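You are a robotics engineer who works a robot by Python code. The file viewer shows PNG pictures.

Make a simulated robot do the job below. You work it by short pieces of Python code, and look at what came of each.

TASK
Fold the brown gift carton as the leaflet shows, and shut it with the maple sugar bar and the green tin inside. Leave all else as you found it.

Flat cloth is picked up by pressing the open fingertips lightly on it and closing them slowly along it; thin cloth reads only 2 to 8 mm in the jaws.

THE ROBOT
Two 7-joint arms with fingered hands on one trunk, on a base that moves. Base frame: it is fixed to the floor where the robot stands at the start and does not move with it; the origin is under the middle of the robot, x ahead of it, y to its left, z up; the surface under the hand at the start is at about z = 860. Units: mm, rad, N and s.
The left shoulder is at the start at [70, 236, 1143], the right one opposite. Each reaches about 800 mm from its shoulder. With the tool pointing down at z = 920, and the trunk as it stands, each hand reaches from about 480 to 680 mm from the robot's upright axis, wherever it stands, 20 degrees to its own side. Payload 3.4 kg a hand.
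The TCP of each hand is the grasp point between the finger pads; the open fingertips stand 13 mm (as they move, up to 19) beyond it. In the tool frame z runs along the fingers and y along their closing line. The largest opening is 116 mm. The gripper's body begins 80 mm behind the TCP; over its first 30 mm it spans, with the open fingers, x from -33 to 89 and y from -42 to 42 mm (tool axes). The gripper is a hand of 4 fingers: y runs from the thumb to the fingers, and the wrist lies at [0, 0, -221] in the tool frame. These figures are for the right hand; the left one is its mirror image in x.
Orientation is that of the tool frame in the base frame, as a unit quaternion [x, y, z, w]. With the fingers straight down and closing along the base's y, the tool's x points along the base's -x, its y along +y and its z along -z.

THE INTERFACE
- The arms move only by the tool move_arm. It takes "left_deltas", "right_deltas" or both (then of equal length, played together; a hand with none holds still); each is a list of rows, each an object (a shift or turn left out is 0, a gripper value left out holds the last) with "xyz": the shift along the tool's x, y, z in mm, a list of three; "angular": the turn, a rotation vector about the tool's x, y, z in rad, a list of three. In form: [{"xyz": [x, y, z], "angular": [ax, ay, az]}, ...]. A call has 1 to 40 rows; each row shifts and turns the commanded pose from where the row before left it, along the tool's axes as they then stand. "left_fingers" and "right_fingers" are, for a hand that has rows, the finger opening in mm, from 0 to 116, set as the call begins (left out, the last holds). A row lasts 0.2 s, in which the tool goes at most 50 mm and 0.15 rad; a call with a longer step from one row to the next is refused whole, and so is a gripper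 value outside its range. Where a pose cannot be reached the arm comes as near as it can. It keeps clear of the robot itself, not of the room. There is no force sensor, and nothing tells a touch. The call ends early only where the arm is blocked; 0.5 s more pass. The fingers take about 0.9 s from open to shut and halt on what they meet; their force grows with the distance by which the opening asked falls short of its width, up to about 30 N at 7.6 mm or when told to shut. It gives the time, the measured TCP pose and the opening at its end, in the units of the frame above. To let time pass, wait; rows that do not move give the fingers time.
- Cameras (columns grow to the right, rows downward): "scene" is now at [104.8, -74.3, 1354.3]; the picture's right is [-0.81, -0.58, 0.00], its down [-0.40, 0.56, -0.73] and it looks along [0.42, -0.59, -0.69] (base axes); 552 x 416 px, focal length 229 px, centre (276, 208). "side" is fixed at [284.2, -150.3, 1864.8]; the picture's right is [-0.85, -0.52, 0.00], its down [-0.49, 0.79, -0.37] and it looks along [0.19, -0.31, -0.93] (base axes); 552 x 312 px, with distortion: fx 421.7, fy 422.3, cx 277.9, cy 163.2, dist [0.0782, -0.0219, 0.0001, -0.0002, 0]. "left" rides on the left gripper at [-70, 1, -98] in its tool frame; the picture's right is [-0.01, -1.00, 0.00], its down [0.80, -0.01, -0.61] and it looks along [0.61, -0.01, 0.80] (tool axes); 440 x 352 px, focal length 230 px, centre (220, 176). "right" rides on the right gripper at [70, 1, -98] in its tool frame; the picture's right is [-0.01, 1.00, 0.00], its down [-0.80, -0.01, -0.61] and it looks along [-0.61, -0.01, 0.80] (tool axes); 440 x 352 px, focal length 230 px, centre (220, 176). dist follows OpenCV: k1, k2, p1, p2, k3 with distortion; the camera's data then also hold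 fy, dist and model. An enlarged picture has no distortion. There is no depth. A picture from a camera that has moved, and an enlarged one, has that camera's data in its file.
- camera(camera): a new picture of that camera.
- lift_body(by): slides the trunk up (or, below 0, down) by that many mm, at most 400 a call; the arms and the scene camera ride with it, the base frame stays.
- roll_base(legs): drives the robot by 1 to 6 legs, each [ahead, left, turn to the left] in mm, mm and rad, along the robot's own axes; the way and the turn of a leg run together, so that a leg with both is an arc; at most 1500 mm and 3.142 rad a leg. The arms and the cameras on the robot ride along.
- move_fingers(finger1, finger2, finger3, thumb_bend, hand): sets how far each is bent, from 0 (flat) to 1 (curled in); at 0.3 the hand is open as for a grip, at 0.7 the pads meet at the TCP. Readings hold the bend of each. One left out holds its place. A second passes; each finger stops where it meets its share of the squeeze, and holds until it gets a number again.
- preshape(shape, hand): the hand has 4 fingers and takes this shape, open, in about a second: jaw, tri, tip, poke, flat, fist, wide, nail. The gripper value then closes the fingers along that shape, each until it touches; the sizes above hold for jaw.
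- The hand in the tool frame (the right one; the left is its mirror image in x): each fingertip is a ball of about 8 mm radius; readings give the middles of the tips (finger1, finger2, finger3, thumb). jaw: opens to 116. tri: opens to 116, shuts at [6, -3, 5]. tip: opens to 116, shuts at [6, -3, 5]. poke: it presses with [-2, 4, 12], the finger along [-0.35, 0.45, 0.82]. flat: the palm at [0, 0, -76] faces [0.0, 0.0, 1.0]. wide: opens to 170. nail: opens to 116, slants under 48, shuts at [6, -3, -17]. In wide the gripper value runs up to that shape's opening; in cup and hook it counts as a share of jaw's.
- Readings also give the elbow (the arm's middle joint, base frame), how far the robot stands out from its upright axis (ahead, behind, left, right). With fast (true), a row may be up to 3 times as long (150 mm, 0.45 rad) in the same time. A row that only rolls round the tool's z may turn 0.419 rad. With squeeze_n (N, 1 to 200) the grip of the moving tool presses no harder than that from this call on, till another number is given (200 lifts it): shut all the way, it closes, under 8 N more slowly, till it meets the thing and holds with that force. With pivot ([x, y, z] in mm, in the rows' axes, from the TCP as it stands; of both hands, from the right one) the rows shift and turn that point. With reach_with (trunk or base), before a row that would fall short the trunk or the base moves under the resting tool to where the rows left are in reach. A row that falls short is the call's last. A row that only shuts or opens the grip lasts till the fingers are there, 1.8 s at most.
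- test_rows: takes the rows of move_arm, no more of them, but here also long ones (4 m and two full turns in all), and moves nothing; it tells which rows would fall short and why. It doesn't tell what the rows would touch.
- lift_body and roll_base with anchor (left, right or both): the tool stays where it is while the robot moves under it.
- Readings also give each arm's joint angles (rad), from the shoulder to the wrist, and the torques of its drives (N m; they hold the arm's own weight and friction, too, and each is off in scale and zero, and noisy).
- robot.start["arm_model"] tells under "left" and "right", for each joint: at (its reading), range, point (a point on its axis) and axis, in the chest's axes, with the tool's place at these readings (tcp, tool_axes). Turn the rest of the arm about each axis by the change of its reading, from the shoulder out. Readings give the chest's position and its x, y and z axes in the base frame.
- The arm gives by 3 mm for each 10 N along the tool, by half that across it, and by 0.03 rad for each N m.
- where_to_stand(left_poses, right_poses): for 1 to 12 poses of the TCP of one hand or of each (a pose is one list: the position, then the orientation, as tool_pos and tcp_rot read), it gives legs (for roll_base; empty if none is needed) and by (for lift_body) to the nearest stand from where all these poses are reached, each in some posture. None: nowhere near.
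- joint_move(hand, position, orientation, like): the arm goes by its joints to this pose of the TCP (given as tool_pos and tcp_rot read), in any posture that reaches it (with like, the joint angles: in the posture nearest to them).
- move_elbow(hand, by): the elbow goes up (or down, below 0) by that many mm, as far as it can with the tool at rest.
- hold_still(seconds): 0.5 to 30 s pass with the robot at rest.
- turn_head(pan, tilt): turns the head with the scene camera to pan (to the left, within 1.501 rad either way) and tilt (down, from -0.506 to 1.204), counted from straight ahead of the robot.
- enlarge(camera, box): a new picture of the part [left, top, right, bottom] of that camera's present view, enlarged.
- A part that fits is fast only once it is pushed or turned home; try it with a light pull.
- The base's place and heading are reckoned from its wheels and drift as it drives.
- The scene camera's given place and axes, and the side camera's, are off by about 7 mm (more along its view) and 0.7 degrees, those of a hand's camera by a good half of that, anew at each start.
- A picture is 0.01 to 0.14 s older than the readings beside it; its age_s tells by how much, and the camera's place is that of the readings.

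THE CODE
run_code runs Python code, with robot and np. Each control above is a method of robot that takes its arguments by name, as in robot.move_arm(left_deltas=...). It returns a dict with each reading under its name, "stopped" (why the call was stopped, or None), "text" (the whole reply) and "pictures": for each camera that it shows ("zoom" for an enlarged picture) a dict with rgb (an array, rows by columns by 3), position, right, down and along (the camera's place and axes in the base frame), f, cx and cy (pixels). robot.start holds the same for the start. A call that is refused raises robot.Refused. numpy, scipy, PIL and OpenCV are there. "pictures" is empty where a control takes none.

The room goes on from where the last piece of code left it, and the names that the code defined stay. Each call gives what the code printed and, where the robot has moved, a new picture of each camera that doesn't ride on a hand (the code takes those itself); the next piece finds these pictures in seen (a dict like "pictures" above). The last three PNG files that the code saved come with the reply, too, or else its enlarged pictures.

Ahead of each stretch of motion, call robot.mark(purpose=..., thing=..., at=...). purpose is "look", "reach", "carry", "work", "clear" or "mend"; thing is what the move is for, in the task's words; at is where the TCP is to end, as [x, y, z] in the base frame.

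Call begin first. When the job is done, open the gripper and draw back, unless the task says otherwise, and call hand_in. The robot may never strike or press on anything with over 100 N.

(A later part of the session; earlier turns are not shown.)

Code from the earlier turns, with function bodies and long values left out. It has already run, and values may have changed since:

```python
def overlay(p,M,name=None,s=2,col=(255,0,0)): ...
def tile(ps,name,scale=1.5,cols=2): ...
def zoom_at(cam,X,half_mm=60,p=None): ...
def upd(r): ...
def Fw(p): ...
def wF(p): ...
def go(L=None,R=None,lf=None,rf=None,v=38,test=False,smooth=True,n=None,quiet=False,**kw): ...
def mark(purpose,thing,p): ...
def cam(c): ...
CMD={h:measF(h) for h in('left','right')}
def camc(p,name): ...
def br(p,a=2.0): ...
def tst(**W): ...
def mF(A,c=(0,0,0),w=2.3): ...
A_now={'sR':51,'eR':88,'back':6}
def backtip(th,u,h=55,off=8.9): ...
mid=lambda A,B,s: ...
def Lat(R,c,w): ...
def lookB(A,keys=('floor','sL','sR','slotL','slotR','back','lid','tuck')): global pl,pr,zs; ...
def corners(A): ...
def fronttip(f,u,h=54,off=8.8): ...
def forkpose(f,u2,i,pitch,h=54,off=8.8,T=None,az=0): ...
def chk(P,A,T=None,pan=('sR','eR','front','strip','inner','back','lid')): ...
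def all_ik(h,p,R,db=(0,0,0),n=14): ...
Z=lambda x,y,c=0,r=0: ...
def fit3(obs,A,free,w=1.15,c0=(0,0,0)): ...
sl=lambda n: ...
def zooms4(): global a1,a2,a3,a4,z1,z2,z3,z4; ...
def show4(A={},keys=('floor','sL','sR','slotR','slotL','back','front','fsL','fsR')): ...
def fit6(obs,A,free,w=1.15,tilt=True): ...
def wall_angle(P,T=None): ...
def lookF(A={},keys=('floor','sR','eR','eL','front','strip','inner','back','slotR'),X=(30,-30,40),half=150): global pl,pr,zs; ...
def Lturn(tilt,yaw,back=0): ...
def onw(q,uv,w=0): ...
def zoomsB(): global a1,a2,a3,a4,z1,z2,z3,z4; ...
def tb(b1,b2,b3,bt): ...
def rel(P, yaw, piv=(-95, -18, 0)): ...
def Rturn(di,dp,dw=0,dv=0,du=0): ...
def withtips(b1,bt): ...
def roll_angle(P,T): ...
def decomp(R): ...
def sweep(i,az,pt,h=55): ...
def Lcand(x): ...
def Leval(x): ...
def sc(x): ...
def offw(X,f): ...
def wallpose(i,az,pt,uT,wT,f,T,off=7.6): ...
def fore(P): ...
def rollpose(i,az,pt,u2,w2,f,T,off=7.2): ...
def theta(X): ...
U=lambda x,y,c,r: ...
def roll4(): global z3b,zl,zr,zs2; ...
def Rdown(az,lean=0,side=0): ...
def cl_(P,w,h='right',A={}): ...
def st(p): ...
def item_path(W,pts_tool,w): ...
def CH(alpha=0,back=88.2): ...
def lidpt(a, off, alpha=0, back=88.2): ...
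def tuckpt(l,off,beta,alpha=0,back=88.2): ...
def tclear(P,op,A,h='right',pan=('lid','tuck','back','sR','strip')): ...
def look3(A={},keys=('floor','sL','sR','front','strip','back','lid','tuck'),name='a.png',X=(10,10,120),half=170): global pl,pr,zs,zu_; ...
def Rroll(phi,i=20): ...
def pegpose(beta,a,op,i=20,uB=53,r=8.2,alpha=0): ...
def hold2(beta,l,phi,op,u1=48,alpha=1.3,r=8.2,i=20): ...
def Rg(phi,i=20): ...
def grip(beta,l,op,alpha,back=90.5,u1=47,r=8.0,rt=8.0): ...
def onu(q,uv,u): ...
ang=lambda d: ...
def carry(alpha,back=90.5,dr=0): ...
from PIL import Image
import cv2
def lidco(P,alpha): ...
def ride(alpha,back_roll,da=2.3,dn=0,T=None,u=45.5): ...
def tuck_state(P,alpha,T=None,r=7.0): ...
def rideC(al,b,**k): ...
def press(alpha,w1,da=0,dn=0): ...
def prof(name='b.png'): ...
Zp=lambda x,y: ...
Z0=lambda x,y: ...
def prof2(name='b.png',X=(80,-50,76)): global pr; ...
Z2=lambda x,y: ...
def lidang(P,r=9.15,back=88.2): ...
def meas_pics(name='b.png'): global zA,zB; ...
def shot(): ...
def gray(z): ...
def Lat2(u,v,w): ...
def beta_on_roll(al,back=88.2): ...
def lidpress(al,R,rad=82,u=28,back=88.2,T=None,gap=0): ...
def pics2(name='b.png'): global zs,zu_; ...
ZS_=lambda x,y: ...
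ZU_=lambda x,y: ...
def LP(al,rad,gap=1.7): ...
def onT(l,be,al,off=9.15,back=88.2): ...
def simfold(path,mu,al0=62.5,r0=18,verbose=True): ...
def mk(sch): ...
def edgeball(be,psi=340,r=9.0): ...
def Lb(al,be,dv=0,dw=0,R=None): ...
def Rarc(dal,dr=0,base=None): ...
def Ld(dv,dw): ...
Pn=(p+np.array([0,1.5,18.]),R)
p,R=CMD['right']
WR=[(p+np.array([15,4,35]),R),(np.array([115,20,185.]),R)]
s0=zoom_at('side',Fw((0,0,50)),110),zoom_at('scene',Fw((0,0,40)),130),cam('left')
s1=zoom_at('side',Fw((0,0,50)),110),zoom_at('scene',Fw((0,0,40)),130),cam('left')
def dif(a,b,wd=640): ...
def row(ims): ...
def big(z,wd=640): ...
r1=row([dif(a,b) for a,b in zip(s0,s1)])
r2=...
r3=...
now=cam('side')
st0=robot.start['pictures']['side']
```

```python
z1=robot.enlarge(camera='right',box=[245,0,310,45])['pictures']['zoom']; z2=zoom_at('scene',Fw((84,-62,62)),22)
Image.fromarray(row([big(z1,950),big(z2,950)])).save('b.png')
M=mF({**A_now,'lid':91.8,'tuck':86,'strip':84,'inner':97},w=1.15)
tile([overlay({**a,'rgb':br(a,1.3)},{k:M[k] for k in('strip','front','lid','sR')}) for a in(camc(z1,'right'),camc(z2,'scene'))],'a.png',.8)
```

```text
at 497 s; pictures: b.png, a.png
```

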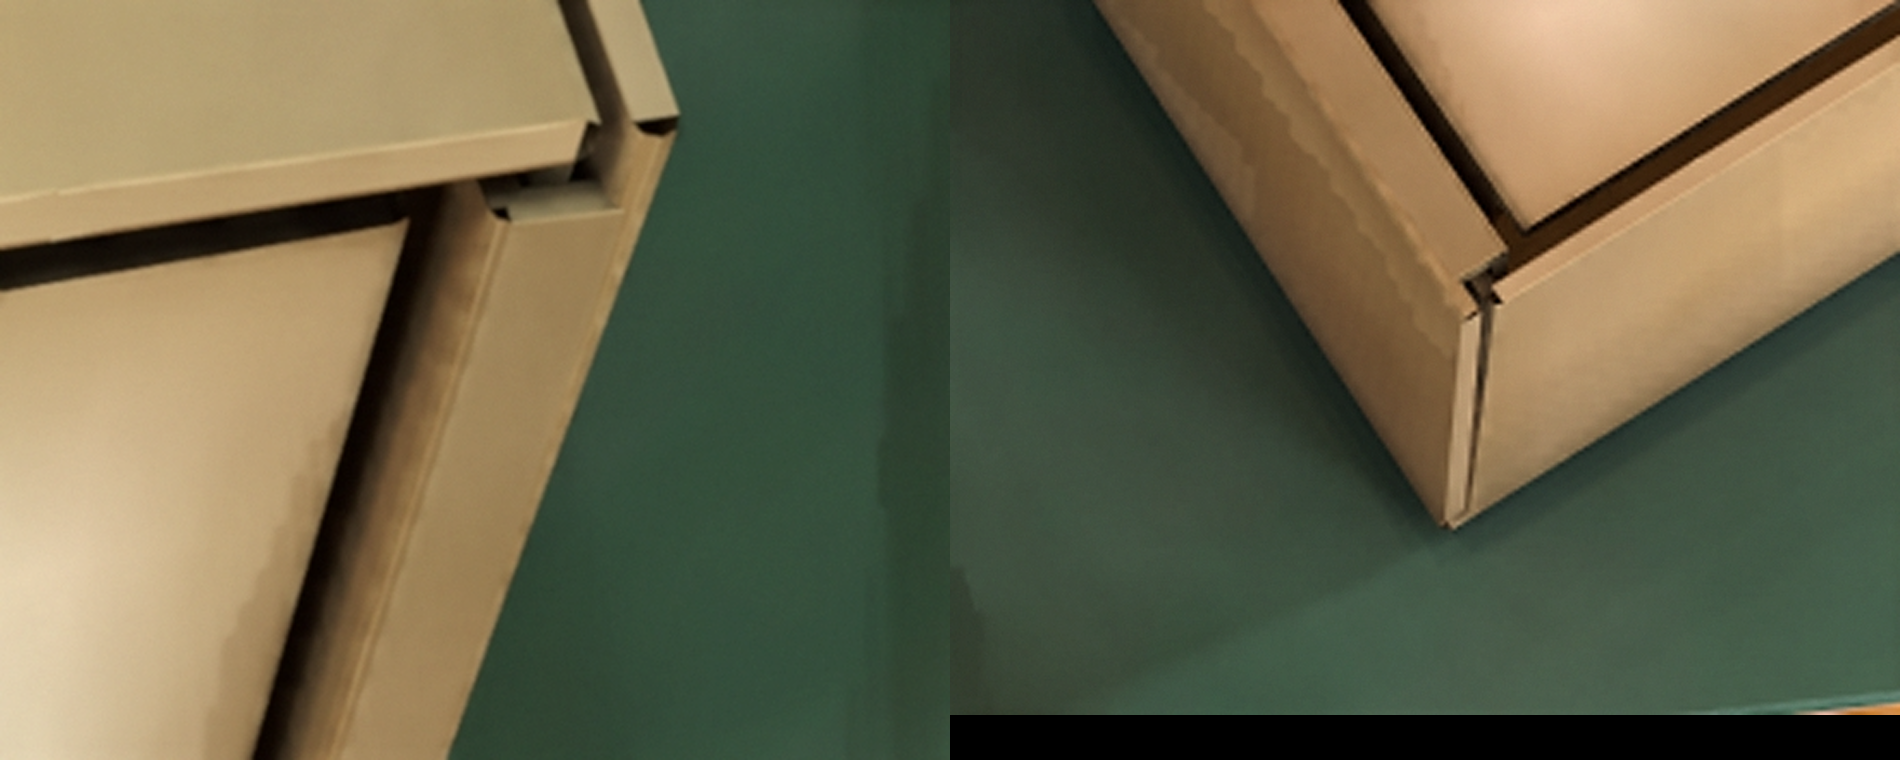

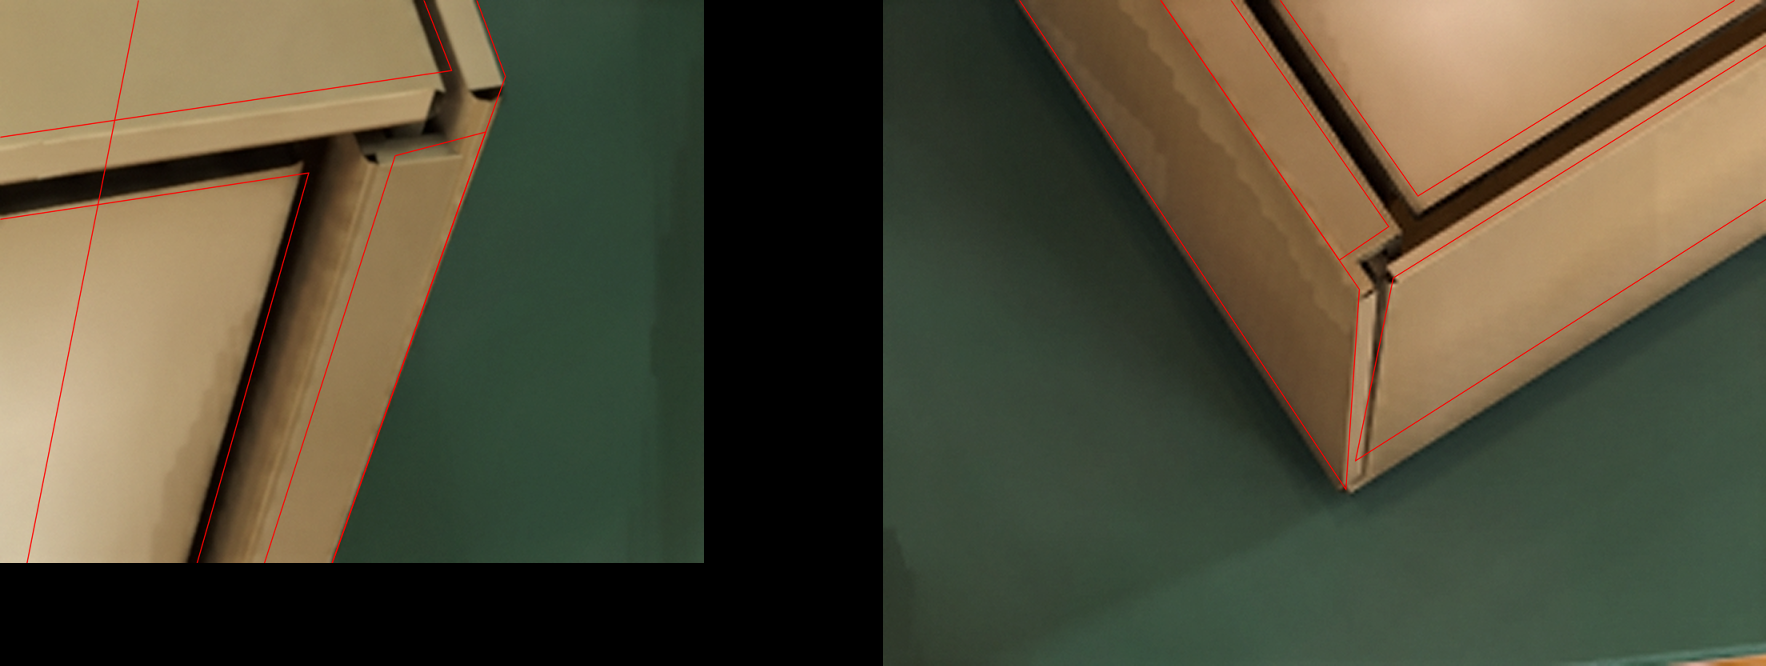

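Request:
hand_in()

```text
Handed in.
```

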